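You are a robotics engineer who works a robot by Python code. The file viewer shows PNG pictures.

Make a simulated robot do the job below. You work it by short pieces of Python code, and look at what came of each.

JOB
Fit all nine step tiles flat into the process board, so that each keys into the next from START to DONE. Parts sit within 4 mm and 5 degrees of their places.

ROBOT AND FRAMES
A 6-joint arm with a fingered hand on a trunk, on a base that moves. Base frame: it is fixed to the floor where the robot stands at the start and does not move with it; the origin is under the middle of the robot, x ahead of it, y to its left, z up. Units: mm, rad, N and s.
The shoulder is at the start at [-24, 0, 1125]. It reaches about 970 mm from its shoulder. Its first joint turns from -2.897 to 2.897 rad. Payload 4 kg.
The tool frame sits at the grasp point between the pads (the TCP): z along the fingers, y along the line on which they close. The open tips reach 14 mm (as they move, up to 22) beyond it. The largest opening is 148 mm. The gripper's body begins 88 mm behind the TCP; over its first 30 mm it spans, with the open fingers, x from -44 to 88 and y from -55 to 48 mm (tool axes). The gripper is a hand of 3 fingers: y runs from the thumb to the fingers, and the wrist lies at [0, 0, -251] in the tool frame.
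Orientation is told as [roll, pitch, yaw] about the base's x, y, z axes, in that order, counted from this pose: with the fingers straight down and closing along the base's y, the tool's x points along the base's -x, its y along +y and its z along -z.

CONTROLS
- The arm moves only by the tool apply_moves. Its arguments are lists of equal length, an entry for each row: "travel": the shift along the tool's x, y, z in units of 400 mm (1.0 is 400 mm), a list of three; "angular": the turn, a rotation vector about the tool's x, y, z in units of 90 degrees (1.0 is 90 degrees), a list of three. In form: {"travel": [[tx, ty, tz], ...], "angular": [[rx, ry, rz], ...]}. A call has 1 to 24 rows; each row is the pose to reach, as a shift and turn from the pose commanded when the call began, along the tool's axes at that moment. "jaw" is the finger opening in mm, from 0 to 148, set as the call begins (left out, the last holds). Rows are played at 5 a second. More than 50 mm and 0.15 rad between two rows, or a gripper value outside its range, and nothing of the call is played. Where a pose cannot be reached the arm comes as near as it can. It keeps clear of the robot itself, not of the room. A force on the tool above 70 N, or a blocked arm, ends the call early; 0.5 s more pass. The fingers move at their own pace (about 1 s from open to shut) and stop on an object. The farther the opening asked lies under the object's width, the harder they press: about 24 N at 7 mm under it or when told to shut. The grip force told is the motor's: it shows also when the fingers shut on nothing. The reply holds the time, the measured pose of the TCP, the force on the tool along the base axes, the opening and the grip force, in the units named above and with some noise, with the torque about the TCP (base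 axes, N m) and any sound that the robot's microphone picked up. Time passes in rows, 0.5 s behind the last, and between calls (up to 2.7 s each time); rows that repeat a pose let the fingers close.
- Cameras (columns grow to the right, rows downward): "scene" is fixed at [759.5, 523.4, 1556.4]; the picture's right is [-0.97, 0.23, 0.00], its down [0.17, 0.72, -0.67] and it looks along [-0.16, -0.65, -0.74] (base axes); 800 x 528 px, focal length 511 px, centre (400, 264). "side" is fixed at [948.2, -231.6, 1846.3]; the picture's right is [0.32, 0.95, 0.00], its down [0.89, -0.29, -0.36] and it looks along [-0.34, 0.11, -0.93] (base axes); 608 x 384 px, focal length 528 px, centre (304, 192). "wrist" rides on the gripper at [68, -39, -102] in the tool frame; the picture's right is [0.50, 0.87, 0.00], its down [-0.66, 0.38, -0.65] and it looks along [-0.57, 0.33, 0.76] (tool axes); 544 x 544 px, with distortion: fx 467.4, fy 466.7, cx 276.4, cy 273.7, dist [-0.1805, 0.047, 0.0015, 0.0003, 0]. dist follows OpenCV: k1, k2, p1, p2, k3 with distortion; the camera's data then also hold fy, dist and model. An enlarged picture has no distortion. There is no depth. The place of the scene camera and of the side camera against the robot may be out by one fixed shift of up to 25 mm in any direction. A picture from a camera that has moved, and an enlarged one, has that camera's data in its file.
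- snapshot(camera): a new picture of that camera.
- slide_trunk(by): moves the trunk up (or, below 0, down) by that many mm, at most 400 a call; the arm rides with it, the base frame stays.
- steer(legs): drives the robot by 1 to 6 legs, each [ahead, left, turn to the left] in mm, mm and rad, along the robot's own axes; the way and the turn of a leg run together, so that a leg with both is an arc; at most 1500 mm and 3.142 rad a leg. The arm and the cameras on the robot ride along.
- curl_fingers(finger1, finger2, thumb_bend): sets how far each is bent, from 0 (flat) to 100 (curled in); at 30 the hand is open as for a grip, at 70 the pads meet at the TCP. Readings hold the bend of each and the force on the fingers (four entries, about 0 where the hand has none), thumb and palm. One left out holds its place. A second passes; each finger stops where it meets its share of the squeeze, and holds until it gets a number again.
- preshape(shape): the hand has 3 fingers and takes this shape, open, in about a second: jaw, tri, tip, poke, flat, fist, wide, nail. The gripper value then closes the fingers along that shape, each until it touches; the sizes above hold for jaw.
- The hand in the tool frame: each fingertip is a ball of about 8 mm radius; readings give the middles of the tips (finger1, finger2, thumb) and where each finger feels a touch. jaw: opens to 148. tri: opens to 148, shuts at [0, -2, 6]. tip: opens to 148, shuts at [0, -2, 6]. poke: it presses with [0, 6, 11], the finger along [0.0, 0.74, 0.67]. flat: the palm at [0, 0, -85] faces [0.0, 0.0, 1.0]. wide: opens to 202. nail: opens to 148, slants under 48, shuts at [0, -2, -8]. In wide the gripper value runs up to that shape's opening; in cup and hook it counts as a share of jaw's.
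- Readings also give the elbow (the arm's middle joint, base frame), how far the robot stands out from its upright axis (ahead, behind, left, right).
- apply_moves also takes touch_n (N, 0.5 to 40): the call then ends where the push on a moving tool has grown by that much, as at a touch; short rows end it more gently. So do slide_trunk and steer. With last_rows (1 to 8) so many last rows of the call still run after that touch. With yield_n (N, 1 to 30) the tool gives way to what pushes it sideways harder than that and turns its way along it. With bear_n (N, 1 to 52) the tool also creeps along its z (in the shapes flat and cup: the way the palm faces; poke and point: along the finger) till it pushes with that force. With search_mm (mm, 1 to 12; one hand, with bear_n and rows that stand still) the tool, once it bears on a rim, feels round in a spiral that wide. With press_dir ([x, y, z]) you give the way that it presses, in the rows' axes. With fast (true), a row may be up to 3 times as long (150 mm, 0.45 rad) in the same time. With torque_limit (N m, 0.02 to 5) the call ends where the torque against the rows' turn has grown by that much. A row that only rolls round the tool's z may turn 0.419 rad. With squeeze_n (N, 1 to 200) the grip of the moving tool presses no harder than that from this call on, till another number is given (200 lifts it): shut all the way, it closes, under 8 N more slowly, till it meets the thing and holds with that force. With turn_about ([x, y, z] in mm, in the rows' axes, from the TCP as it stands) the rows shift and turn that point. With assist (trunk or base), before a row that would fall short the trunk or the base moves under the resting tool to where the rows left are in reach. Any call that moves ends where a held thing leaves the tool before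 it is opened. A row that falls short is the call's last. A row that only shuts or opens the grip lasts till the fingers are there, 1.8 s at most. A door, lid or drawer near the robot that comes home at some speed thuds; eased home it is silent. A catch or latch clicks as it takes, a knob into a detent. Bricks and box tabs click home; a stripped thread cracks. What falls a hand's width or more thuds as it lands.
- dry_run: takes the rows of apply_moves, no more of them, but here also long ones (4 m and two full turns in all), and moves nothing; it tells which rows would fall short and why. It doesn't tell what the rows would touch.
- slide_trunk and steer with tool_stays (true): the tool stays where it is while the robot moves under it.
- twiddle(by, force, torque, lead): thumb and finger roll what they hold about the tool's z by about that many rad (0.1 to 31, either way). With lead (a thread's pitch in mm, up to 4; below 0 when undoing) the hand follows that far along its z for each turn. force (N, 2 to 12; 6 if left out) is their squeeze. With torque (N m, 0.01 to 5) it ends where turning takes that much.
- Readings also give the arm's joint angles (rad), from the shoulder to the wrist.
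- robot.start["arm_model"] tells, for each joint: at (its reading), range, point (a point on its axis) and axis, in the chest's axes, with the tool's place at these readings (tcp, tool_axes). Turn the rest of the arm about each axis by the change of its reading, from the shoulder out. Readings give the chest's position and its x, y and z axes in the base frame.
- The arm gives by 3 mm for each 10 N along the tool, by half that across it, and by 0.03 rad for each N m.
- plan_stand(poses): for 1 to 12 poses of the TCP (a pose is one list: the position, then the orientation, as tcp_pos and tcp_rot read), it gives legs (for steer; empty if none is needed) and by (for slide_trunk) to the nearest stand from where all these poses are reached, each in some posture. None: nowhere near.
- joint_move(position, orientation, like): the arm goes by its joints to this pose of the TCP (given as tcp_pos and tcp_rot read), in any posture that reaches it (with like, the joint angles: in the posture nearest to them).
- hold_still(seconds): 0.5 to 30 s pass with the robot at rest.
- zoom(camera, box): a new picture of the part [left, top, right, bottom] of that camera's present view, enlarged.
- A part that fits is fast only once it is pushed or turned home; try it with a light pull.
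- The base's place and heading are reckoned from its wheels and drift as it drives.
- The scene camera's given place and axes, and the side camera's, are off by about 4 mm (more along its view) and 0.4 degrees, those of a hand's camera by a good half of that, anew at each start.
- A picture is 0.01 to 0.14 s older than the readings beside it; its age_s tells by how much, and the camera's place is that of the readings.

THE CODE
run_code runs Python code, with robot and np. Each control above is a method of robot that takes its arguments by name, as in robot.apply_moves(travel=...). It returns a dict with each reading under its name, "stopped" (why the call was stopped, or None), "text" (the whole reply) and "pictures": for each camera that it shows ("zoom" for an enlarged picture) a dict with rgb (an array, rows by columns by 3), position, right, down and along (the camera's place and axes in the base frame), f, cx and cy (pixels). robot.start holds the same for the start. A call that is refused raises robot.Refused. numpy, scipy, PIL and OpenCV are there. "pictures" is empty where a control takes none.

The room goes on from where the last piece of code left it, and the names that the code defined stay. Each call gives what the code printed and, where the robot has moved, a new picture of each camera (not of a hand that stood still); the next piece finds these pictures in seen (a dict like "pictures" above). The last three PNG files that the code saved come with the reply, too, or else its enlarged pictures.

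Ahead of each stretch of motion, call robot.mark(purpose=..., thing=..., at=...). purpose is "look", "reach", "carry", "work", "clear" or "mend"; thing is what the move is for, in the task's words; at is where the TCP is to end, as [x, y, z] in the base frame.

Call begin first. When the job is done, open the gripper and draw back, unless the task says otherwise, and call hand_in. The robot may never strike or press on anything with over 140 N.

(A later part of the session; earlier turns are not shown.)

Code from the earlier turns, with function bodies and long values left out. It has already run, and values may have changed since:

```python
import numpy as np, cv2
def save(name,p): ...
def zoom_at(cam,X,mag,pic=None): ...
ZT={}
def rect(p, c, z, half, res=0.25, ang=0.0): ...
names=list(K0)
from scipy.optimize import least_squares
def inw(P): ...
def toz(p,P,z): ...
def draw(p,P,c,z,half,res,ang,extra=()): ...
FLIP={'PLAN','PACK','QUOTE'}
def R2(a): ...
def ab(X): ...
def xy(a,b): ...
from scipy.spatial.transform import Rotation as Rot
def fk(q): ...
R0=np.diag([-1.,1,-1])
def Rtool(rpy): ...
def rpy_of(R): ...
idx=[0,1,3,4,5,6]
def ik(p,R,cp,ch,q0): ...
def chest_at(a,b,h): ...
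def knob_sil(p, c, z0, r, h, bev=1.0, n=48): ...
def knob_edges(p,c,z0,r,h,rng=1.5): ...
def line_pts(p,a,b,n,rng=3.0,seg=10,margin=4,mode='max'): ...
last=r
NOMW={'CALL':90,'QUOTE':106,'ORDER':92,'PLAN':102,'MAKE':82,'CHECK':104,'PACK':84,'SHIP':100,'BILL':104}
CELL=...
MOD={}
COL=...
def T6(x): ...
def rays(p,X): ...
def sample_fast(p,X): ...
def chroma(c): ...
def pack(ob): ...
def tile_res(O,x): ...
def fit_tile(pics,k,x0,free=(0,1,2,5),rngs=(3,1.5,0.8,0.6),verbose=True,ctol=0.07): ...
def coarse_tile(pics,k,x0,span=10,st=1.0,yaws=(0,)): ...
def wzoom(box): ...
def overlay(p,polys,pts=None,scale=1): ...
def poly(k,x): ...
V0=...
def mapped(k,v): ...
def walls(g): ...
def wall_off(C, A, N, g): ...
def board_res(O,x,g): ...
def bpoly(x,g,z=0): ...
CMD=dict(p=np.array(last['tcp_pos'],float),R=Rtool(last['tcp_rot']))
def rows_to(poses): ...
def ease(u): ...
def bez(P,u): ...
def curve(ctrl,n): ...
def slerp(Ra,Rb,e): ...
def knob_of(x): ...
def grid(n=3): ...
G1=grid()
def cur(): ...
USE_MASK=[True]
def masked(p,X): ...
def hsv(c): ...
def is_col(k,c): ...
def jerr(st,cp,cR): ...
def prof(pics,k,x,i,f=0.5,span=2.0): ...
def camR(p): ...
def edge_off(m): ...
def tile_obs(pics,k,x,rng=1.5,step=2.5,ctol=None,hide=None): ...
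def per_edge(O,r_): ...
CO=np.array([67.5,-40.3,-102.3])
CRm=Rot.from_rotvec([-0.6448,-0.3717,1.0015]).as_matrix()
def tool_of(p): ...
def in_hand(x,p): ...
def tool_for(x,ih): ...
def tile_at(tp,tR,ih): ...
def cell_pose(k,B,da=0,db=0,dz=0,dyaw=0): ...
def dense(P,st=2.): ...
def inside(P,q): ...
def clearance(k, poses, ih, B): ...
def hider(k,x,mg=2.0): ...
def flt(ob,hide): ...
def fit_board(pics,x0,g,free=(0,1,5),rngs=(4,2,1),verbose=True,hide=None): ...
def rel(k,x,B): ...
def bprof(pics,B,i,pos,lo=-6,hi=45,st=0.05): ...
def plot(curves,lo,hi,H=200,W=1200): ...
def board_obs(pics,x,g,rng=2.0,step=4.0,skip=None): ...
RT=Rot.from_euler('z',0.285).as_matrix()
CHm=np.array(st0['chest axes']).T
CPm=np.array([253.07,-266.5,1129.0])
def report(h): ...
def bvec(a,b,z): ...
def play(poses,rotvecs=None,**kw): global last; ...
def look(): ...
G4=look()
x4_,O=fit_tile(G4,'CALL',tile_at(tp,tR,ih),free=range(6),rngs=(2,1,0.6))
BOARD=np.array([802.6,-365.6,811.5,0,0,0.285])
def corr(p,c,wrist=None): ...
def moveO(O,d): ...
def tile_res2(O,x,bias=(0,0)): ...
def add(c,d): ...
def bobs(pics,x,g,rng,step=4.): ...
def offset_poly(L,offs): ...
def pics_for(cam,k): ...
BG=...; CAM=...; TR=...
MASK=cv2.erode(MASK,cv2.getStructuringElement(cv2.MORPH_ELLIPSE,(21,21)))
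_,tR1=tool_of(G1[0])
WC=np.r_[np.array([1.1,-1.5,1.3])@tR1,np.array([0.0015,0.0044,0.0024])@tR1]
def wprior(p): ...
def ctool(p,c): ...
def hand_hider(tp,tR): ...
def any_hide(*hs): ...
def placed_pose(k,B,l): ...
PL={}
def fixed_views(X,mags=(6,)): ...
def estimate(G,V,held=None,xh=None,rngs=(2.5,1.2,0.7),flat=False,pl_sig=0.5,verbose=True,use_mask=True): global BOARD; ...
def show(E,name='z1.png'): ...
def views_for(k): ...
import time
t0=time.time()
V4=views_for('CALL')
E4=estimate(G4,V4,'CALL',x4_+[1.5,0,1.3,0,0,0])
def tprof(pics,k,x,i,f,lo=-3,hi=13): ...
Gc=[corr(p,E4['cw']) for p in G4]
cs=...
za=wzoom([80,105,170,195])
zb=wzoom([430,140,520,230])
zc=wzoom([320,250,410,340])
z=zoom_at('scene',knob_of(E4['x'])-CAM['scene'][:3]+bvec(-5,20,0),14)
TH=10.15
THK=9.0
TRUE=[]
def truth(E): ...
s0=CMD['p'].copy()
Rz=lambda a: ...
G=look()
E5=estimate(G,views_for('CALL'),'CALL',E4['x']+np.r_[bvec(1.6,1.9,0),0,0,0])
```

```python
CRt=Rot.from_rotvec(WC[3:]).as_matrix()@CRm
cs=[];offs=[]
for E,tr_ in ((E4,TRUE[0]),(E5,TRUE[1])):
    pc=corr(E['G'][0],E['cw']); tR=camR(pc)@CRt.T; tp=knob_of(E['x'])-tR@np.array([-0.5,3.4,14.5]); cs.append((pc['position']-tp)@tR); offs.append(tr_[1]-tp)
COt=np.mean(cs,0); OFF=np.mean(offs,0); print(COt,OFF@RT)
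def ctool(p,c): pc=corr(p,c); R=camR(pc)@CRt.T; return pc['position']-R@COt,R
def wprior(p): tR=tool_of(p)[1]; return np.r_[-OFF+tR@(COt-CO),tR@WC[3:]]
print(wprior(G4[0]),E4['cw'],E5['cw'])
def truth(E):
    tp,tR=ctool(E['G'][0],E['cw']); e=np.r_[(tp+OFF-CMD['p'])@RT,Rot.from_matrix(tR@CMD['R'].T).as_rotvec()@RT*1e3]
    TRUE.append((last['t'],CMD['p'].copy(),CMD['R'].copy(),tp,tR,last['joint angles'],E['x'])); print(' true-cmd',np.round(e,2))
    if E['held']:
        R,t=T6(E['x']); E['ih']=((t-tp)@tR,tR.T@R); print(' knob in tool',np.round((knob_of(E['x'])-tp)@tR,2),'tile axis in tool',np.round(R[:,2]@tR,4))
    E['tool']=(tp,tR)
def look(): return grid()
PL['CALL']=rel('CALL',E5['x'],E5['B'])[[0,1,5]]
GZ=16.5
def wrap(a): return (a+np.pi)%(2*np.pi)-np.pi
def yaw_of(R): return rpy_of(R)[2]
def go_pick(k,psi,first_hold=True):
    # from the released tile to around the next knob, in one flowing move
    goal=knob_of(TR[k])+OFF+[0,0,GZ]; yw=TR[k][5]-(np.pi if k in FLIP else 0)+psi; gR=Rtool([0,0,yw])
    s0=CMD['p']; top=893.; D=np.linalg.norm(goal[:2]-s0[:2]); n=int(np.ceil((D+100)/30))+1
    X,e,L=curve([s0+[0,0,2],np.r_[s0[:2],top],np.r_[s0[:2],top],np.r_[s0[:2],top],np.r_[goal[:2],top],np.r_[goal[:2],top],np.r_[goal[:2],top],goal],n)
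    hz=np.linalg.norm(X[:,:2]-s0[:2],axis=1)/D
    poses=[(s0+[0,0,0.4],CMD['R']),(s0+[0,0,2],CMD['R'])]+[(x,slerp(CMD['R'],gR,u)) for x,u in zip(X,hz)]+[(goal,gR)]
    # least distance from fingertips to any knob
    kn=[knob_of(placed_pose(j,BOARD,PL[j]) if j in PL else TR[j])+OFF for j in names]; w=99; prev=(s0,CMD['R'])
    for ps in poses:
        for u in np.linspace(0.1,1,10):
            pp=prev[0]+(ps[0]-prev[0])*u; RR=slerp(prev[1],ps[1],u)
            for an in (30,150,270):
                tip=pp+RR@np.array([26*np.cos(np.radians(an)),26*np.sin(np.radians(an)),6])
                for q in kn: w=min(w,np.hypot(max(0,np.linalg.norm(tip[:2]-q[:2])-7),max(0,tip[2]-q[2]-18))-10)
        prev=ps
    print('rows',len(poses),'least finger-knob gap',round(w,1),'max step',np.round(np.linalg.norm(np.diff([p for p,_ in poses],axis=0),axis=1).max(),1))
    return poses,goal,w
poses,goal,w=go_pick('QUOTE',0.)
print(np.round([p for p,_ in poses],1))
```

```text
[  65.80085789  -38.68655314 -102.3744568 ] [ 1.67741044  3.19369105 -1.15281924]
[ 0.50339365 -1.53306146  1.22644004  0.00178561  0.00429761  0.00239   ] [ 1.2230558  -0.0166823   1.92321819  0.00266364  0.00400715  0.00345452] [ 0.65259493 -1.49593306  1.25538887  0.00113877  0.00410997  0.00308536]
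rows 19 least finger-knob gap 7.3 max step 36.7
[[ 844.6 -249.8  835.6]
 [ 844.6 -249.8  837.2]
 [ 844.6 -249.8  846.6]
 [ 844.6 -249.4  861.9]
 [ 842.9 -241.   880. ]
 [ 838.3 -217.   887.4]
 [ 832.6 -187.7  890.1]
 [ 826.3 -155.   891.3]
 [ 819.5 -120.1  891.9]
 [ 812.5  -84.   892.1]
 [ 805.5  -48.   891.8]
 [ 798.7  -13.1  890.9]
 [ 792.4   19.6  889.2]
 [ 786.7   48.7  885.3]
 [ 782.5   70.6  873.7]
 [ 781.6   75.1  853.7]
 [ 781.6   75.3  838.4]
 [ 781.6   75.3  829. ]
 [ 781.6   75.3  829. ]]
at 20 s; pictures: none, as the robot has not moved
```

```python
poses[-2]=(goal+[0,0,2.5],poses[-2][1])
robot.mark(purpose='reach',thing='step tile QUOTE',at=goal.tolist())
r=play(poses,jaw=36); print(r['fingertips'],r['finger forces'])
def check_pick(k):
    G=grid(); cw=wprior(G[0]); USE_MASK[0]=False
    x,O=fit_tile([corr(p,cw) for p in G],k,TR[k],free=(0,1,5),rngs=(3,1.5,0.7)); USE_MASK[0]=True
    tp,tR=ctool(G[0],cw); print(' knob in tool (wrist cam)',np.round((knob_of(x)-tp)@tR,2),'tile diff',np.round(x-TR[k],3)[[0,1,5]],'cam-cmd',np.round((tp+OFF-CMD['p'])@RT,2))
    return G
def survey(keys=None,verbose=True):
    V={'side':[],'scene':[]}
    for a,b in ((50,95),(50,0),(50,-95),(-50,95),(-50,0),(-50,-95)):
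        for cam in V:
            if cam=='scene' and b==0: continue
            V[cam].append(zoom_at(cam,BOARD[:3]+bvec(a,b*(0.8 if cam=='scene' else 1),10)-CAM[cam][:3],5))
    E=estimate(None,V,rngs=(2,1.2,0.8),pl_sig=3,verbose=verbose); return E
G=check_pick('QUOTE'); ES=survey()
def topview(V,cam='side',name='top.png',res=0.3):
    out=None
    for p in V[cam]:
        im=rect(corr(p,CAM[cam]),BOARD[:2],BOARD[2]+TH,(122,180),res,BOARD[5]); m=(cv2.erode((im.sum(2)>0).astype(np.uint8),np.ones((7,7),np.uint8))>0)
        if out is None: out=np.zeros_like(im)
        m&=out.sum(2)==0; out[m]=im[m]
    save(name,out)
topview(ES['V'])
```

```text
t 25.0 tcp [782.0, 75.0, 829.7] [-0.001, -0.002, 0.22] F [0.9, 0.4, -0.9]  M [-0.03, 0.06, 0.0] open 35.2 grip 0.0 | stopped: None
[[22.4, 13.3, 5.7], [-22.1, 13.2, 5.3], [0.9, -25.6, 5.8]] [0.0, 0.0, 0.0, 0.0, 0.0, 0.0]
QUOTE [787.06  72.34 813.62] [ 0.      0.     -2.9259] n 69 edges 10 med 0.047 p80 0.252
 knob in tool (wrist cam) [ 0.77 -0.08 16.9 ] tile diff [ 0.338 -0.754 -0.001] cam-cmd [ 0.84 -0.74  0.41]
 obs [('side', 'CALL', 83, 0.02), ('side', 'B', 180, 0.04), ('scene', 'CALL', 79, 0.02), ('scene', 'B', 270, 0.02)]
 cam dev [0. 0. 0.] [0. 0. 0.] board moved [-0.02  0.02] 0.0001
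  placed CALL [-0.504  0.196  0.004]
at 25 s; pictures: scene, wrist, side, top.png
```

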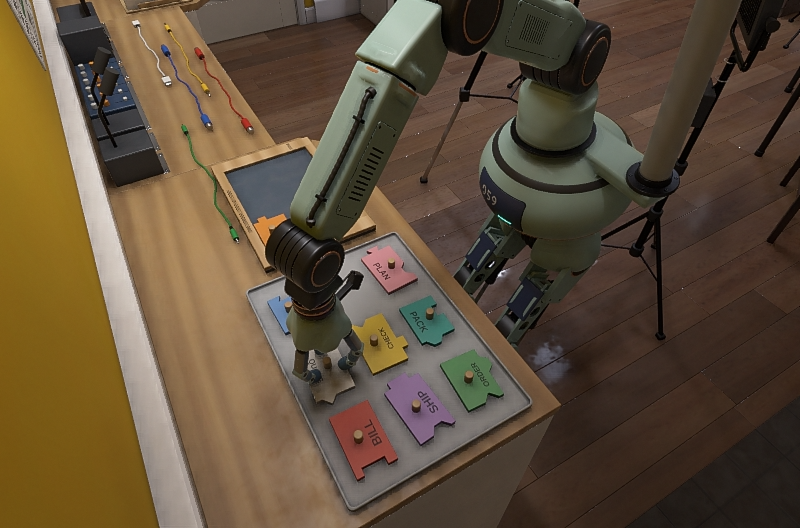

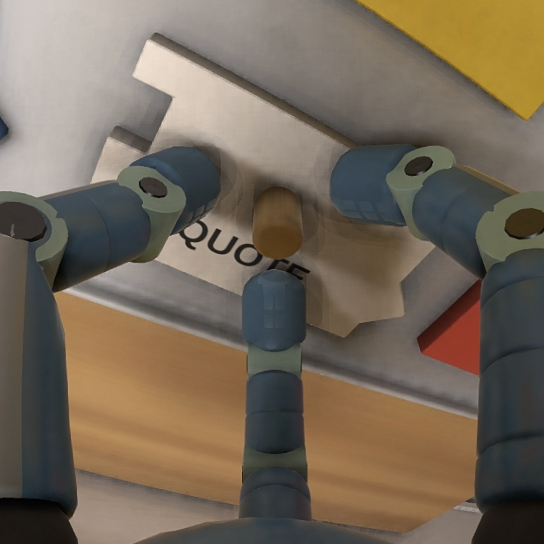

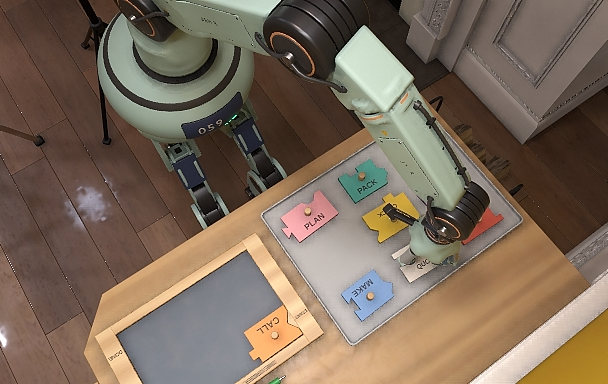

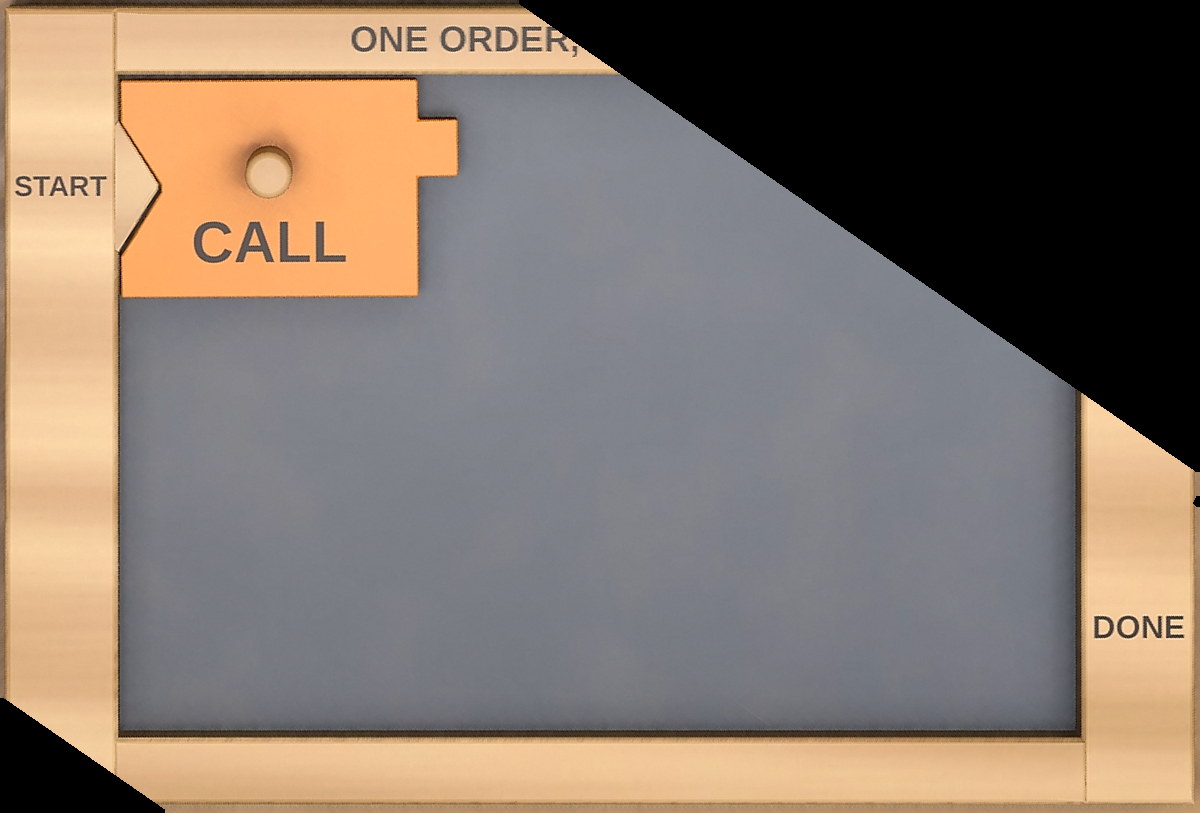

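```python
PL=ES['pl']
def is_col(k,c):
    h,s,v=hsv(c).T; h0,s0,v0=hsv(COL[k])[0]; dh=abs((h-h0+180)%360-180)
    if k=='QUOTE': return (s<0.40)&(v>0.22)&((dh<35)|(s<0.08))
    return (dh<18)&(s>0.6*s0)&(v>0.2*v0)
def grip(k):
    r=play([(CMD['p'],CMD['R'])],jaw=4); print(r['fingertips'],r['finger forces'])
    G=grid(); cw=wprior(G[0]); Gc=[corr(p,cw) for p in G]
    x,O=fit_tile(Gc,k,TR[k],free=(0,1,2,5),rngs=(3,1.5,0.7))
    x6,O=fit_tile(Gc,k,x,free=range(6),rngs=(0.7,)); print(per_edge(O,tile_res(O,x6)))
    tp,tR=ctool(G[0],cw); R,t=T6(x); print(' knob in tool',np.round((knob_of(x)-tp)@tR,2),'tile diff',np.round(x-TR[k],3)[[0,1,2,5]])
    save('z1.png',overlay(corr(wzoom([0,0,544,544]),cw),[poly(k,x)],O['Q'],1.5))
    return ((t-tp)@tR,tR.T@R)
IH=grip('QUOTE')
```

```text
t 26.5 tcp [782.0, 75.0, 829.6] [-0.001, -0.002, 0.22] F [0.2, 0.2, 0.6] [-0.16, -0.22, 0.18] M [0.0, -0.01, -0.03] open 9.1 grip 11.2 | stopped: None
[[11.6, 7.5, 5.5], [-10.6, 5.9, 5.3], [-0.1, -10.1, 5.3]] [12.5, 11.8, 0.0, 0.0, 12.2, 0.1]
QUOTE [786.85  73.4  815.6 ] [ 0.      0.     -2.9557] n 52 edges 8 med 0.016 p80 0.06
QUOTE [787.    73.44 815.41] [ 0.0021  0.0128 -2.9553] n 52 edges 8 med 0.008 p80 0.023
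[(0, 3, -0.0), (1, 9, -0.0), (2, 3, 0.0), (4, 3, 0.01), (5, 2, -0.01), (6, 23, -0.0), (8, 5, -0.2), (9, 4, 0.0)]
 knob in tool [ 0.73  1.27 14.84] tile diff [ 0.13   0.308  1.979 -0.031]
at 27 s; pictures: scene, wrist, side, z1.png
```

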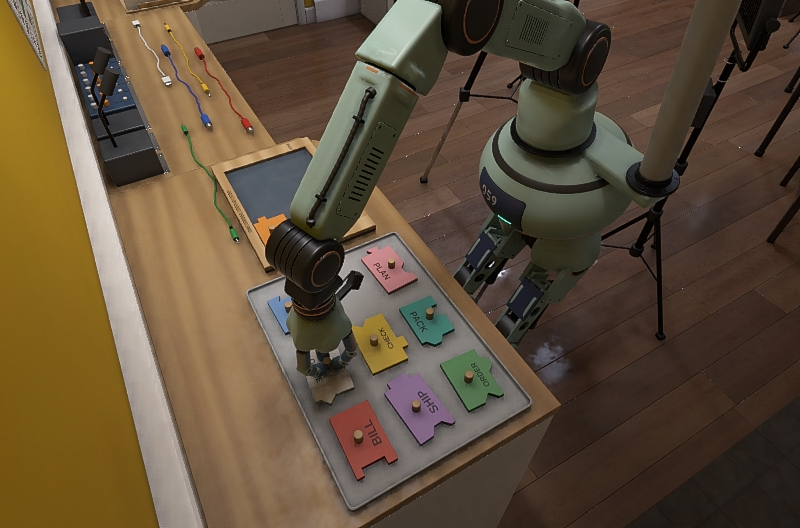

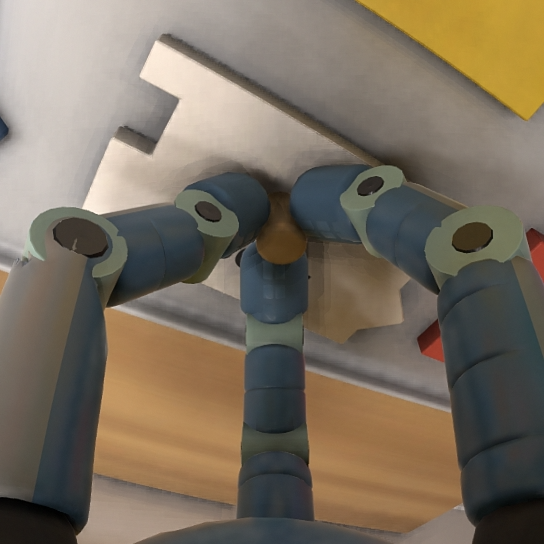

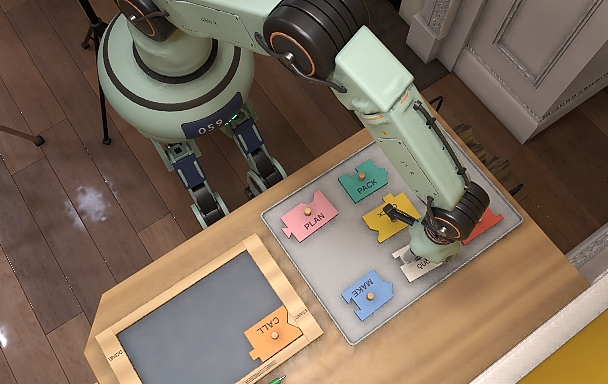

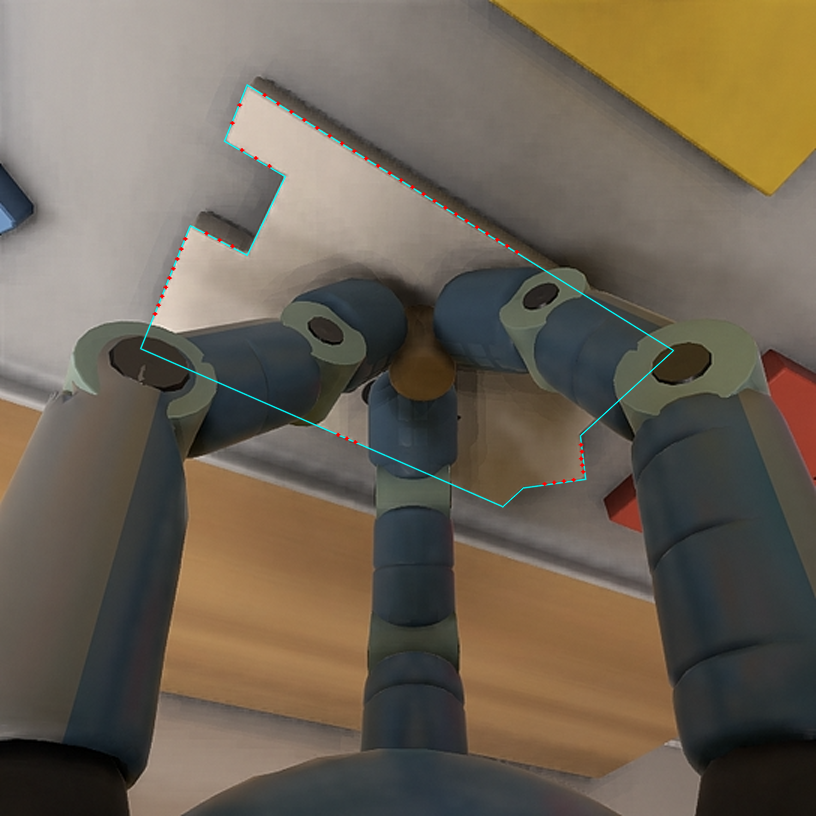

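```python
START=np.array([[66+19.9,144.5],[66,144-11.45],[66-19.9,144.5]])
def local_poly(k,l): return MOD[k]@R2(l[2]).T+np.array(CELL[k])+np.array(l[:2])
def gaps(k,l,pl=None):
    pl=PL if pl is None else pl; P=local_poly(k,l); out={}
    out['far']=BG['H']/2-P[:,0].max(); out['near']=BG['H']/2+P[:,0].min(); out['left']=BG['W']/2-P[:,1].max(); out['right']=BG['W']/2+P[:,1].min()
    for j,Q in [(j,local_poly(j,pl[j])) for j in pl if j!=k]+[('START',START)]:
        out[j]=-max(max(inside(Q,q) for q in P),max(inside(P,q) for q in Q))
    return {a:round(float(b),2) for a,b in out.items() if b<6}
def best_spot(k,ref=(0,0,0),cap=1.6):
    from scipy.optimize import minimize
    def c(v):
        l=[v[0],v[1],v[2]/50]; P=local_poly(k,l); ds=list(BG['H']/2-abs(P[:,0]))+list(BG['W']/2-abs(P[:,1]))
        for j,Q in [(j,local_poly(j,PL[j])) for j in PL if j!=k]+[('START',START)]:
            ds+=[-inside(Q,q) for q in P]+[-inside(P,q) for q in Q]
        return np.sum(np.exp(-np.array(ds)/0.3))*np.exp(1/0.3)+0.03*np.sum((np.array(v)-np.array(ref)*[1,1,50])**2*[1,1,4])
    s=minimize(c,np.array(ref,float)*[1,1,50]+0.01,method='Powell'); l=s.x*[1,1,1/50]; print('best',np.round(l,3),gaps(k,l)); return l
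def clearance(k,poses,ih):
    out=[]; prev=(CMD['p'],CMD['R']); Rb,tb=T6(BOARD)
    others={j:(placed_pose(j,BOARD,PL[j]) if j in PL else TR[j]) for j in names if j!=k}
    for pose in poses:
        w=99
        for u in (0.33,0.66,1):
            x=tile_at(prev[0]+(pose[0]-prev[0])*u-OFF,slerp(prev[1],pose[1],u),ih); P=poly(k,x); zb=x[2]-THK; Dn=dense(P,4)
            for j,y in others.items():
                if np.linalg.norm(y[:2]-x[:2])>150: continue
                if inside(P,knob_of(y))>-12: w=min(w,zb-(y[2]+18))
                Pj=poly(j,y)
                if max(inside(Pj,q) for q in Dn)>-3: w=min(w,zb-y[2])
            L=(Dn-tb)@Rb; onrim=(abs(L[:,0])<122)&(abs(L[:,1])<180)&~((abs(L[:,0])<96)&(abs(L[:,1])<141))
            if onrim.any(): w=min(w,zb-(BOARD[2]+10))
        out.append(int(round(w))); prev=pose
    return out
def sstep(t,a,b): u=np.clip((t-a)/(b-a),0,1); return u*u*(3-2*u)
HOVER=13.5
def plan_carry(k,ih,l,turn_sign=0,n=None):
    gp,gR=tool_for(cell_pose(k,BOARD,da=l[0],db=l[1],dz=HOVER,dyaw=l[2]),ih); gp=gp+OFF
    dy=wrap(yaw_of(gR)-yaw_of(CMD['R']))
    if turn_sign and np.sign(dy)!=turn_sign: dy+=turn_sign*2*np.pi
    s0=CMD['p'].copy(); D=np.linalg.norm(gp[:2]-s0[:2]); top=gp[2]+32
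    if n is None: n=min(24,max(int(np.ceil(D*1.5/0.76/42)),14,22 if abs(dy)>1 else 0))
    t=np.arange(1,n+1)/n; nu=4.6/n; nd=5.0/n
    z=s0[2]+(top-s0[2])*sstep(t,0,nu)+(gp[2]-top)*sstep(t,1-nd,1); h=sstep(t,1.7/n,1-2.0/n); y=sstep(t,2.2/n,1-2.2/n)*dy
    poses=[(np.r_[s0[:2]+(gp[:2]-s0[:2])*hh,zz],Rz(yy)@CMD['R']) for hh,zz,yy in zip(h,z,y)]
    rv=[CMD['R'].T@np.array([0,0,yy]) for yy in y]
    print('rows',n,'turn',round(dy,3),'max step',np.round(np.linalg.norm(np.diff([s0]+[p for p,_ in poses],axis=0),axis=1).max(),1),'max turn',np.round(abs(np.diff(y)).max(),2),'clear',clearance(k,poses,ih))
    return poses,rv,gp
l=best_spot('QUOTE',(-0.3,0,0))
poses,rv,gp=plan_carry('QUOTE',IH,l,-1)
tr,an=rows_to(poses); an=[(v/(np.pi/2)).tolist() for v in rv]; print(robot.dry_run(travel=tr,angular=an)['text'])
```

```text
best [-0.703 -1.506 -0.005] {'far': 1.4, 'CALL': 0.96}
rows 22 turn -3.044 max step 34.9 max turn 0.26 clear [99, 99, 99, 99, 43, 45, 27, 27, 27, 27, 37, 36, 18, 18, 18, 18, 18, 33, 25, 16, 8, 4]
every row is in reach
fingertips at the last pose, as now bent (base frame): [[883.0, -344.0, 843.0], [862.0, -350.0, 844.0], [867.0, -332.0, 844.0]]
at 27 s; pictures: scene, wrist, side
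```

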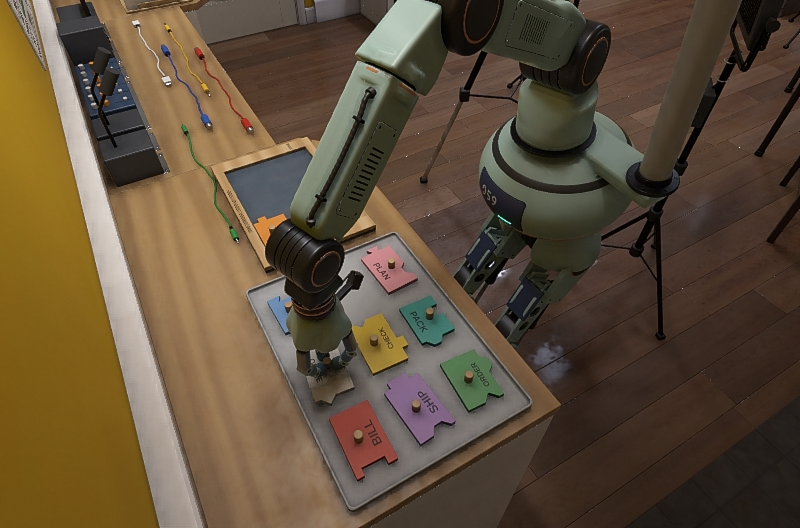

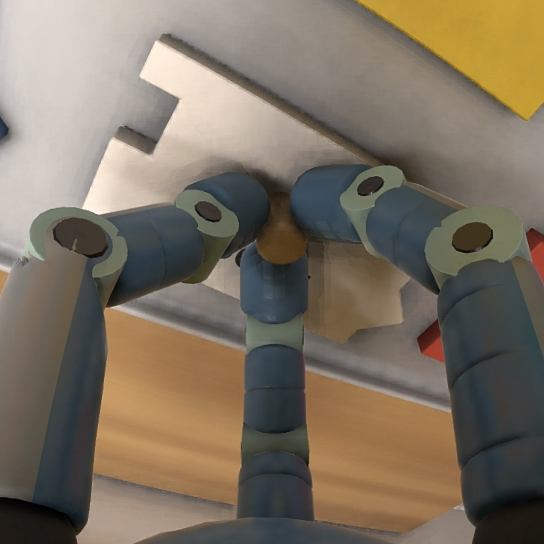

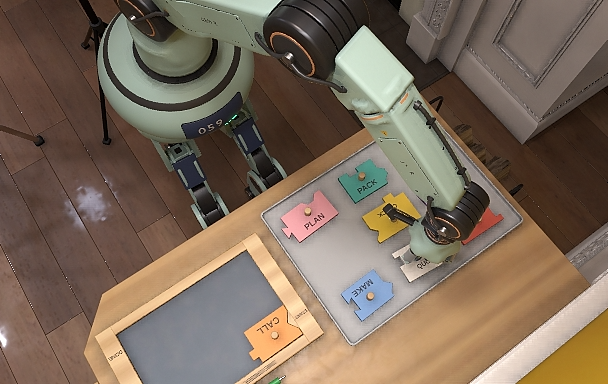

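```python
def carry(k,ih,l,turn_sign=0):
    poses,rv,gp=plan_carry(k,ih,l,turn_sign)
    robot.mark(purpose='carry',thing='step tile '+k,at=(gp-[0,0,HOVER]).tolist())
    try: r=play(poses,rotvecs=rv)
    except robot.Refused as e:
        print('refused:',e); r=play(poses,rotvecs=rv,fast=True)
    return r
def measure(k,ih,rngs=(3,1.5,0.7)):
    G=grid(); tp,tR=ctool(G[0],wprior(G[0]))
    E=estimate(G,views_for(k),k,tile_at(tp,tR,ih),rngs=rngs); truth(E); show(E)
    E['l']=rel(k,E['x'],E['B']); print(' gaps',gaps(k,E['l'][[0,1,5]],E['pl'])); return E
l=np.array([-0.55,-0.8,0]); r=carry('QUOTE',IH,l,-1); print(r['joint angles'])
E=measure('QUOTE',IH)
```

```text
rows 22 turn -3.039 max step 34.8 max turn 0.26 clear [99, 99, 99, 99, 43, 45, 27, 27, 27, 27, 37, 36, 18, 18, 18, 18, 18, 33, 25, 16, 8, 4]
refused: row 6 steps farther than a row can; nothing moved
t 31.4 tcp [867.4, -339.9, 850.5] [-0.001, 0.004, -2.82] F [0.3, 0.0, -0.8]  M [-0.02, 0.03, -0.02] open 9.7 grip 19.7 | stopped: None
[0.422, 0.805, 0.0, 1.44, 0.079, 0.775, 1.054]
 obs [('scene', 'H', 88, 0.03), ('scene', 'CALL', 82, 0.05), ('scene', 'B', 179, 0.01), ('side', 'CALL', 11, 0.31), ('w', 'H', 55, 0.02), ('w', 'CALL', 12, 0.01), ('w', 'B', 46, 0.02)]
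 cam dev [ 0.86  0.82 -0.83] [0.7 0.4 0.3] board moved [0.07 0.05] 0.0002
  QUOTE rel [-0.895 -1.526 13.715  0.005  0.011  0.019] sd [0.051 0.236 0.19  0.002 0.003 0.001]
  placed CALL [-0.69   0.302  0.004]
 true-cmd [-0.28 -0.73  0.25  0.49 -2.47  4.32]
 knob in tool [ 0.65  1.07 14.94] tile axis in tool [ 0.0132  0.0048 -0.9999]
 gaps {'far': 0.88, 'CALL': -0.18}
at 31 s; pictures: scene, wrist, side, z1.png
```

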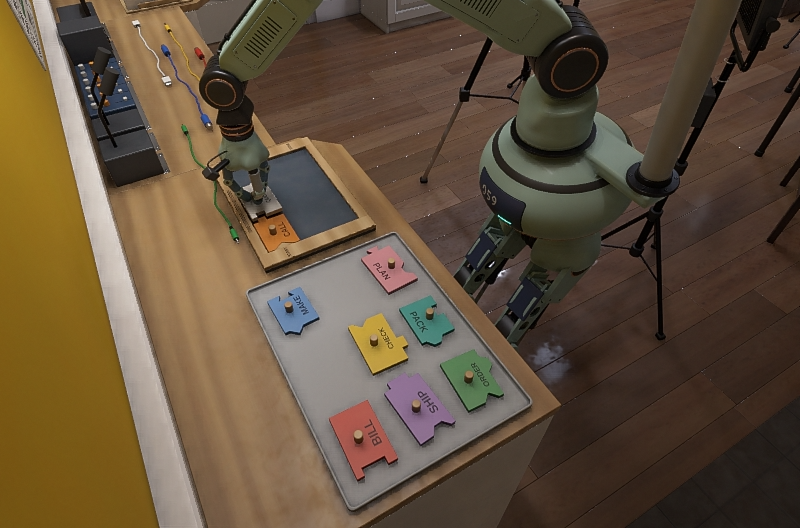

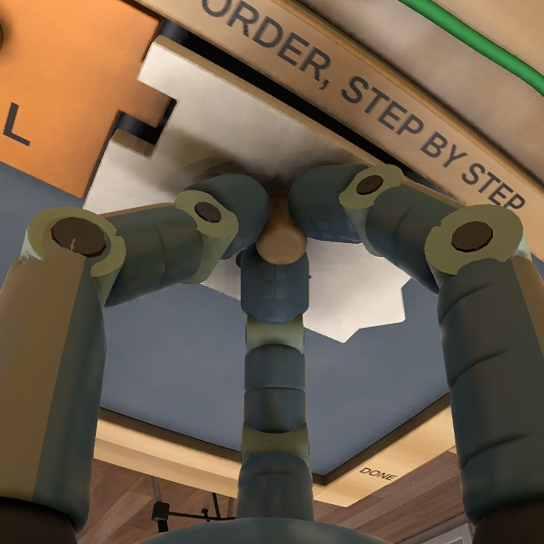

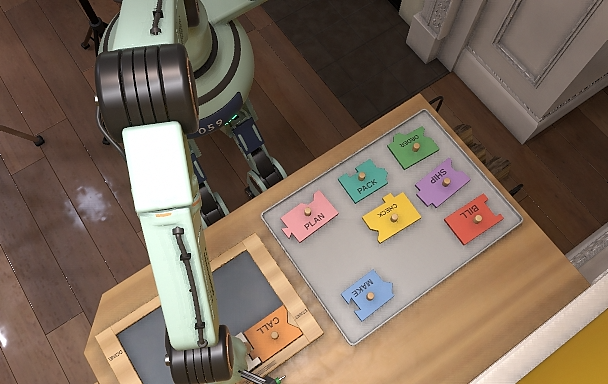

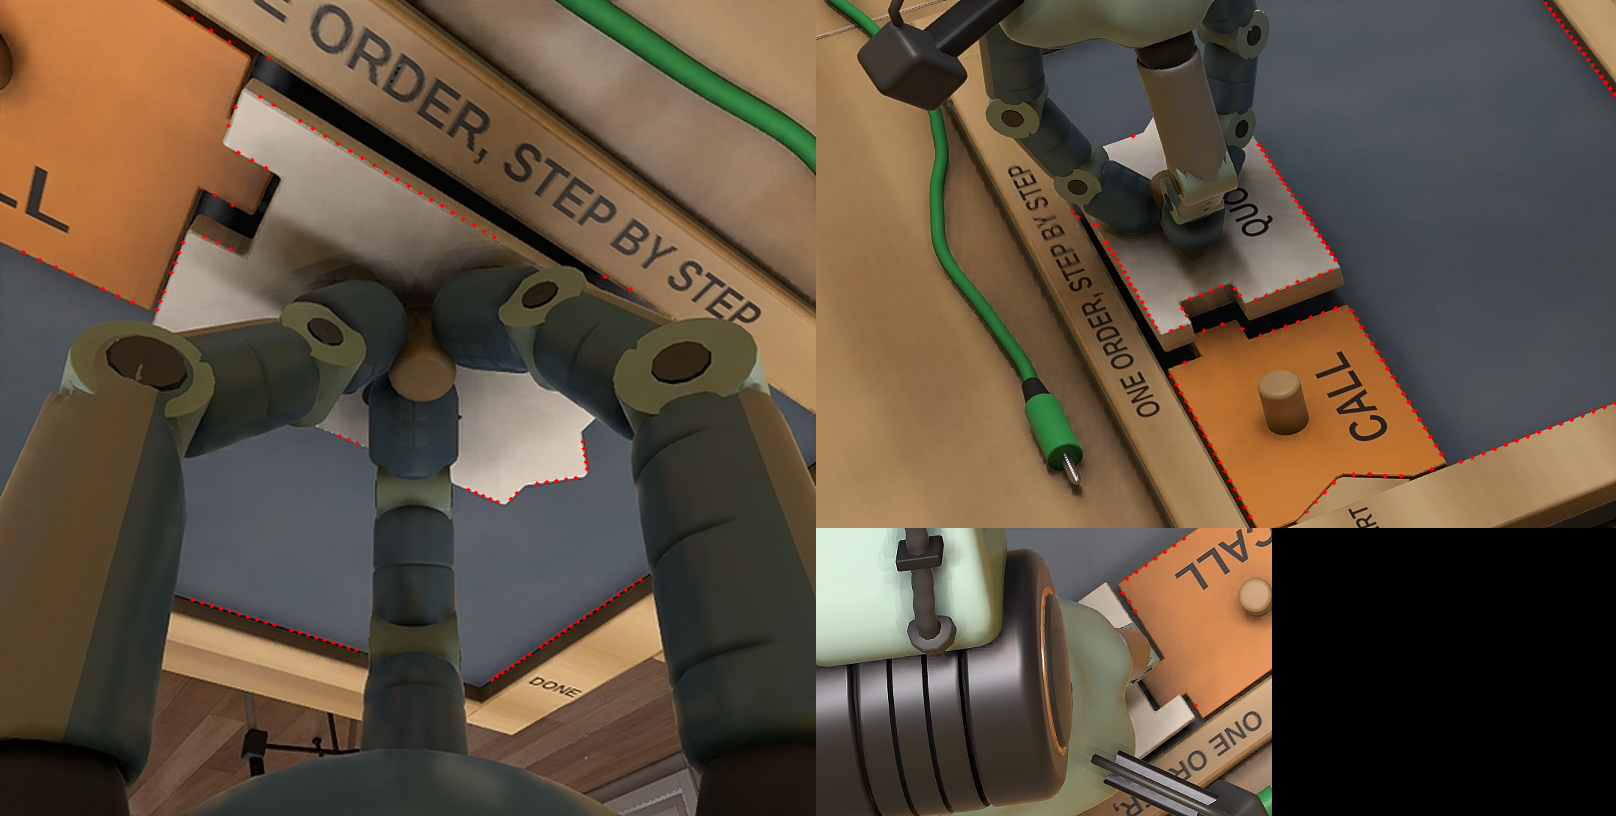

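```python
def corrected(E,l,dz):
    # commanded tool pose that puts the held tile at l=(da,db,dyaw), dz above its seat
    k=E['held']; m=E['l']; dyaw=l[2]-m[5]; c=E['x'][:3]+OFF
    shift=Rz(E['B'][5])@np.array([l[0]-m[0],l[1]-m[1],dz-m[2]])
    return c+Rz(dyaw)@(CMD['p']-c)+shift,Rz(dyaw)@CMD['R']
def align(E,l,dz=11.0):
    gp,gR=corrected(E,l,dz); s0,R_=CMD['p'].copy(),CMD['R'].copy()
    print('step',np.round((gp-s0)@RT,2),round(wrap(yaw_of(gR)-yaw_of(R_)),4))
    return play([(s0+(gp-s0)*u,slerp(R_,gR,u)) for u in (0.4,0.8,1)])
l=np.array([-0.8,-0.8,0.0]); r=align(E,l)
E=measure('QUOTE',E['ih'],rngs=(2,1,0.7))
```

```text
step [ 0.13  0.62 -2.72] -0.0185
t 32.1 tcp [868.3, -339.6, 846.7] [0.0, 0.002, -2.838] F [0.0, 0.0, -0.8]  M [-0.03, 0.0, 0.01] open 9.7 grip 19.5 | stopped: None
 obs [('scene', 'H', 88, 0.03), ('scene', 'CALL', 82, 0.04), ('scene', 'B', 176, 0.01), ('side', 'CALL', 7, 0.33), ('w', 'H', 54, 0.02), ('w', 'CALL', 10, 0.06), ('w', 'B', 43, 0.01)]
 cam dev [0.45 0.48 0.6 ] [ 0.8 -0.1 -0.2] board moved [0.07 0.05] 0.0002
  QUOTE rel [ 0.307 -0.014 10.791  0.007  0.012 -0.001] sd [0.05  0.236 0.191 0.002 0.003 0.001]
  placed CALL [-0.676  0.258  0.004]
 true-cmd [ 0.8   0.11 -0.08  0.51 -0.6   4.66]
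 knob in tool [ 0.7   1.12 14.83] tile axis in tool [ 0.0123  0.0067 -0.9999]
 gaps {'far': 0.61, 'CALL': 0.05}
at 32 s; pictures: scene, wrist, side, z1.png
```

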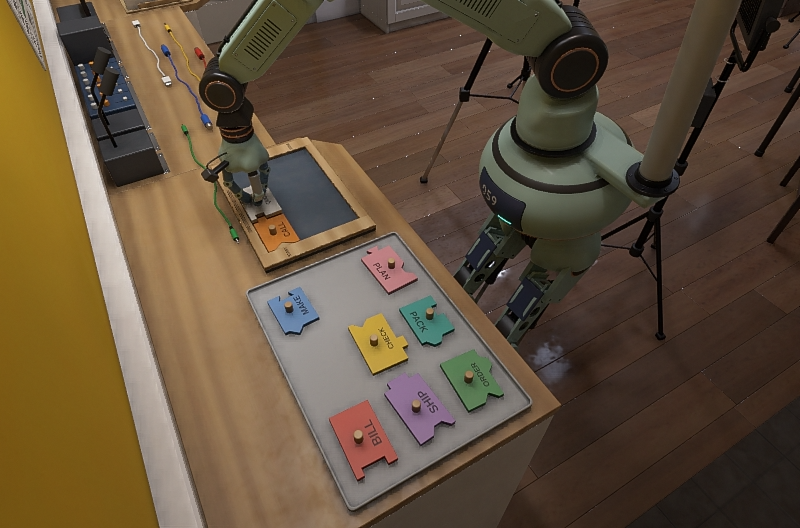

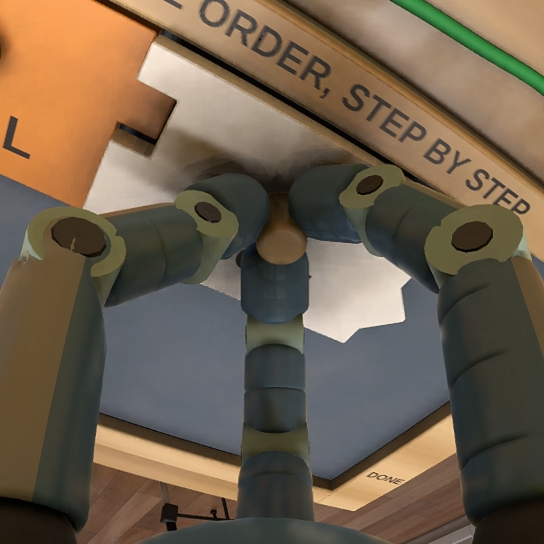

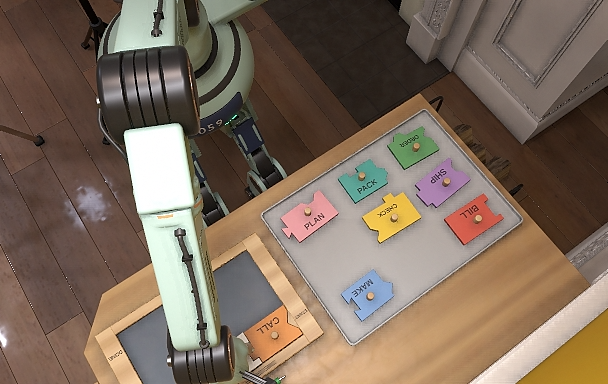

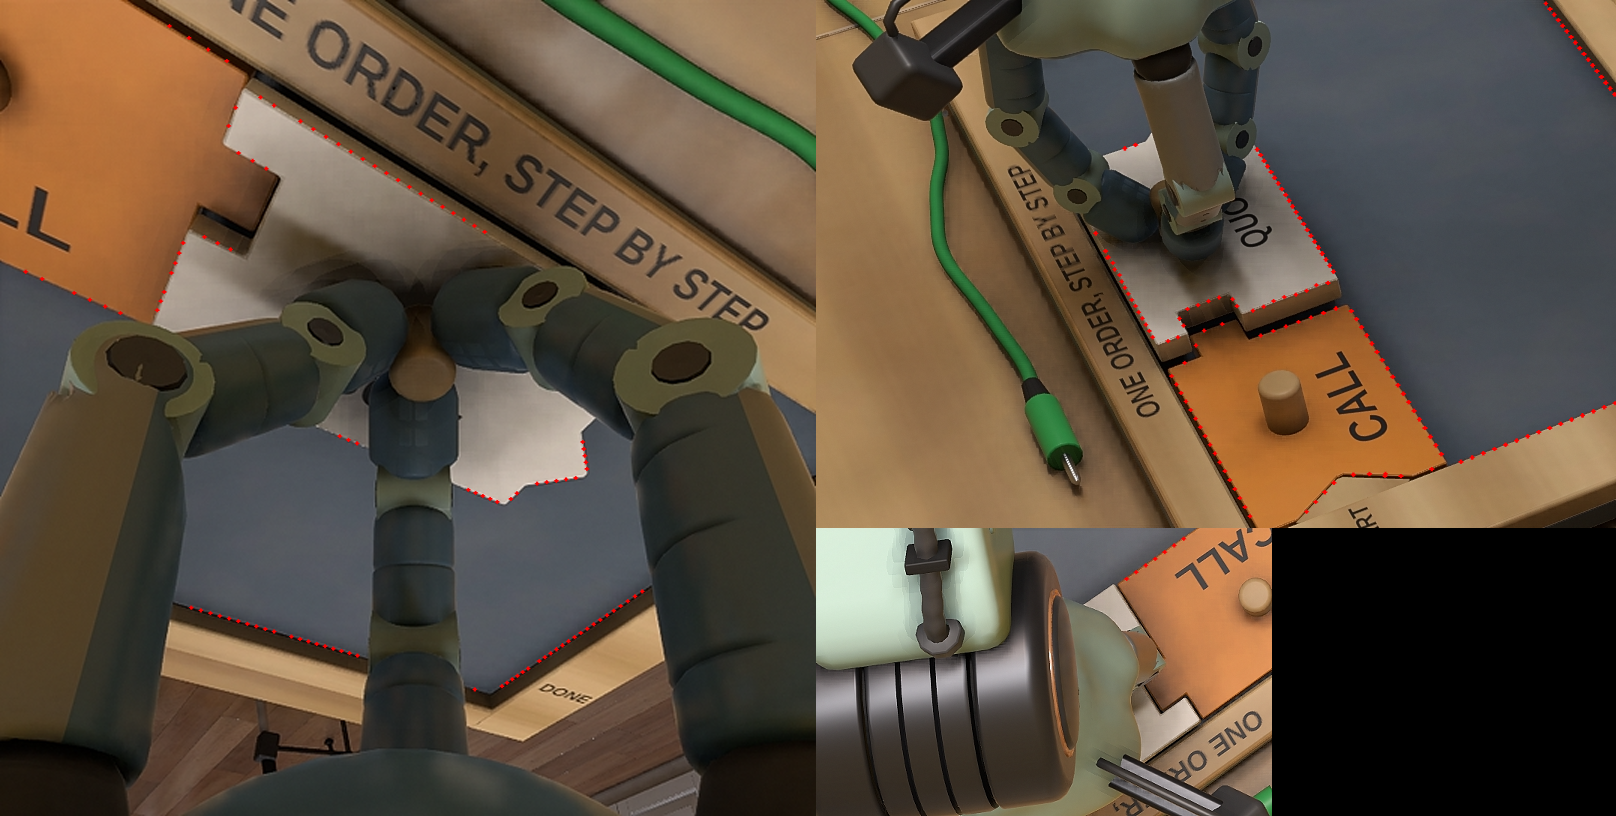

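```python
for i,EE in enumerate((E4,E5)):
    tp,tR=ctool(EE['G'][0],EE['cw']); t_=list(TRUE[i]); t_[3],t_[4]=tp,tR; TRUE[i]=tuple(t_)
def jtab():
    for t,cp,cR,tp,tR,q,x in TRUE:
        qc,_=ik(cp,cR,CPm,CHm,q); qt,_=ik(tp+OFF,tR,CPm,CHm,q)
        print(t,'e',np.round((tp+OFF-cp)@RT,2),np.round(Rot.from_matrix(tR@cR.T).as_rotvec()@RT*1e3,1),'qc',np.round(qc[idx]*1e3,1),'true-c',np.round((qt-qc)[idx]*1e3,1),'read-true',np.round((q-qt)[idx]*1e3,1))
jtab(); print(last['text'])
```

```text
18.8 e [0.18 0.02 0.17] [-1.1 -1.8 -2. ] qc [  269.2   763.9  1570.3    56.    680.4 -1869.7] true-c [-0.4 -1.   1.5 -0.9 -2.5  3. ] read-true [ 2.2 -1.9  6.3  0.9 -2.8 -1.3]
19.5 e [-0.18 -0.02 -0.17] [-1.2 -0.7  2.6] qc [  265.2   765.5  1565.8    55.    683.1 -1868.9] true-c [-0.3 -0.5  1.8 -1.5 -2.4 -1.1] read-true [ 2.1 -4.   8.4  0.5 -3.7 -1. ]
31.4 e [-0.28 -0.73  0.25] [ 0.5 -2.5  4.3] qc [ 420.7  813.2 1422.1   76.4  786.6 1061. ] true-c [ 2.  -1.4  2.3  2.6 -2.8 -8.2] read-true [-0.6 -6.9 15.6 -0.  -8.8  1.2]
32.1 e [ 0.8   0.11 -0.08] [ 0.5 -0.6  4.7] qc [ 419.4  817.7 1422.2   76.5  782.  1080.4] true-c [-0.4  1.4 -2.9  0.9  1.2 -4.8] read-true [  0.   -7.1  16.7   1.6 -10.1  -0.7]
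t: 32.1
tcp_pos: [868.3, -339.6, 846.7]
tcp_rot: [0.0, 0.002, -2.838]
wrist_force: [0.0, 0.0, -0.8]
torque: [-0.03, 0.0, 0.01]
opening: 9.7
grip_force: 19.5
shape: jaw
bend: [67.0, 69.0, 68.0]
finger forces: [18.1, 16.0, 0.0, 0.1, 16.7, 0.0]
fingertips: [[11.4, 6.5, 6.1], [-10.6, 5.9, 5.3], [-0.1, -10.1, 5.3]]
touch: [[7.2, 3.8, 4.8], [-5.6, 3.8, 4.6], [0.8, -4.8, 5.6]]
joint angles: [0.419, 0.812, 0.0, 1.436, 0.079, 0.773, 1.075]
elbow: [603.4, -291.1, 1319.7]
joints allow a turn about the tool's z of: [1.92, -4.014]
trunk travel left (down, up): [-275.0, 42.0]
robot x, y, heading: [306.9, -250.5, 0.283]
stands out: [610.0, 278.0, 355.0, 296.0]
chest position: [253.2, -266.5, 1129.0]
chest axes: [[0.9525, 0.2744, -0.1323], [-0.2768, 0.9609, 0.0], [0.1272, 0.0366, 0.9912]]
stops so far: 1
at 32 s; pictures: none, as the robot has not moved
```

```python
def lower(E,l,keep=0.55,touch=2.0):
    gp,gR=corrected(E,l,0.0); s0,R_=CMD['p'].copy(),CMD['R'].copy()
    e=E['tool'][0]+OFF-CMD['p']; gp=gp+(1-keep)*(e-EMEAN)
    H=s0[2]-gp[2]; free=max(E['l'][2]-THK-1.0,0.3)
    print('step',np.round((gp-s0)@RT,2),round(wrap(yaw_of(gR)-yaw_of(R_)),4))
    zs=[free*0.35,free*0.8,free+1.0,free+2.2]; rest=H-zs[-1]; zs+=[zs[-1]+(rest-1.2)*u for u in (0.33,0.66,0.87,1)]+[H-0.5,H+0.2,H+0.9]
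    us=[0.6,1]+[1]*(len(zs)-2)
    poses=[(np.r_[s0[:2]+(gp-s0)[:2]*u,s0[2]-z],slerp(R_,gR,u)) for z,u in zip(zs,us)]
    r=play(poses,touch_n=touch); print('went down',round(s0[2]-CMD['p'][2],1),'of',round(H,1)); return r
EMEAN=bvec(0.1,-0.15,0)
r=lower(E,np.array([-0.65,-0.5,0.0]))
E=measure('QUOTE',E['ih'],rngs=(2.5,1.2,0.7))
```

```text
step [ -0.64  -0.36 -10.83] 0.0007
t 34.5 tcp [869.5, -340.7, 835.1] [0.001, 0.003, -2.836] F [-0.1, -0.3, 1.6]  M [-0.04, -0.02, 0.02] open 9.9 grip 20.1 | stopped: None
went down 11.7 of 10.8
 obs [('scene', 'H', 79, 0.03), ('scene', 'CALL', 67, 0.04), ('scene', 'B', 175, 0.01), ('side', 'CALL', 11, 0.23), ('w', 'H', 56, 0.01), ('w', 'CALL', 10, 0.05), ('w', 'B', 41, 0.01)]
 cam dev [0.26 0.26 0.  ] [ 0.6 -0.4  0.2] board moved [0.07 0.05] 0.0002
  QUOTE rel [ 0.649 -1.401 -0.314 -0.001  0.001  0.001] sd [0.052 0.236 0.191 0.002 0.003 0.001]
  placed CALL [-0.415  0.24   0.01 ]
 true-cmd [ 1.8  -0.88  0.54  0.03 -2.49  4.81]
 knob in tool [ 0.66  1.14 14.76] tile axis in tool [ 0.0033 -0.0008 -1.    ]
 gaps {'far': 0.25, 'CALL': 0.33}
at 35 s; pictures: scene, wrist, side, z1.png
```

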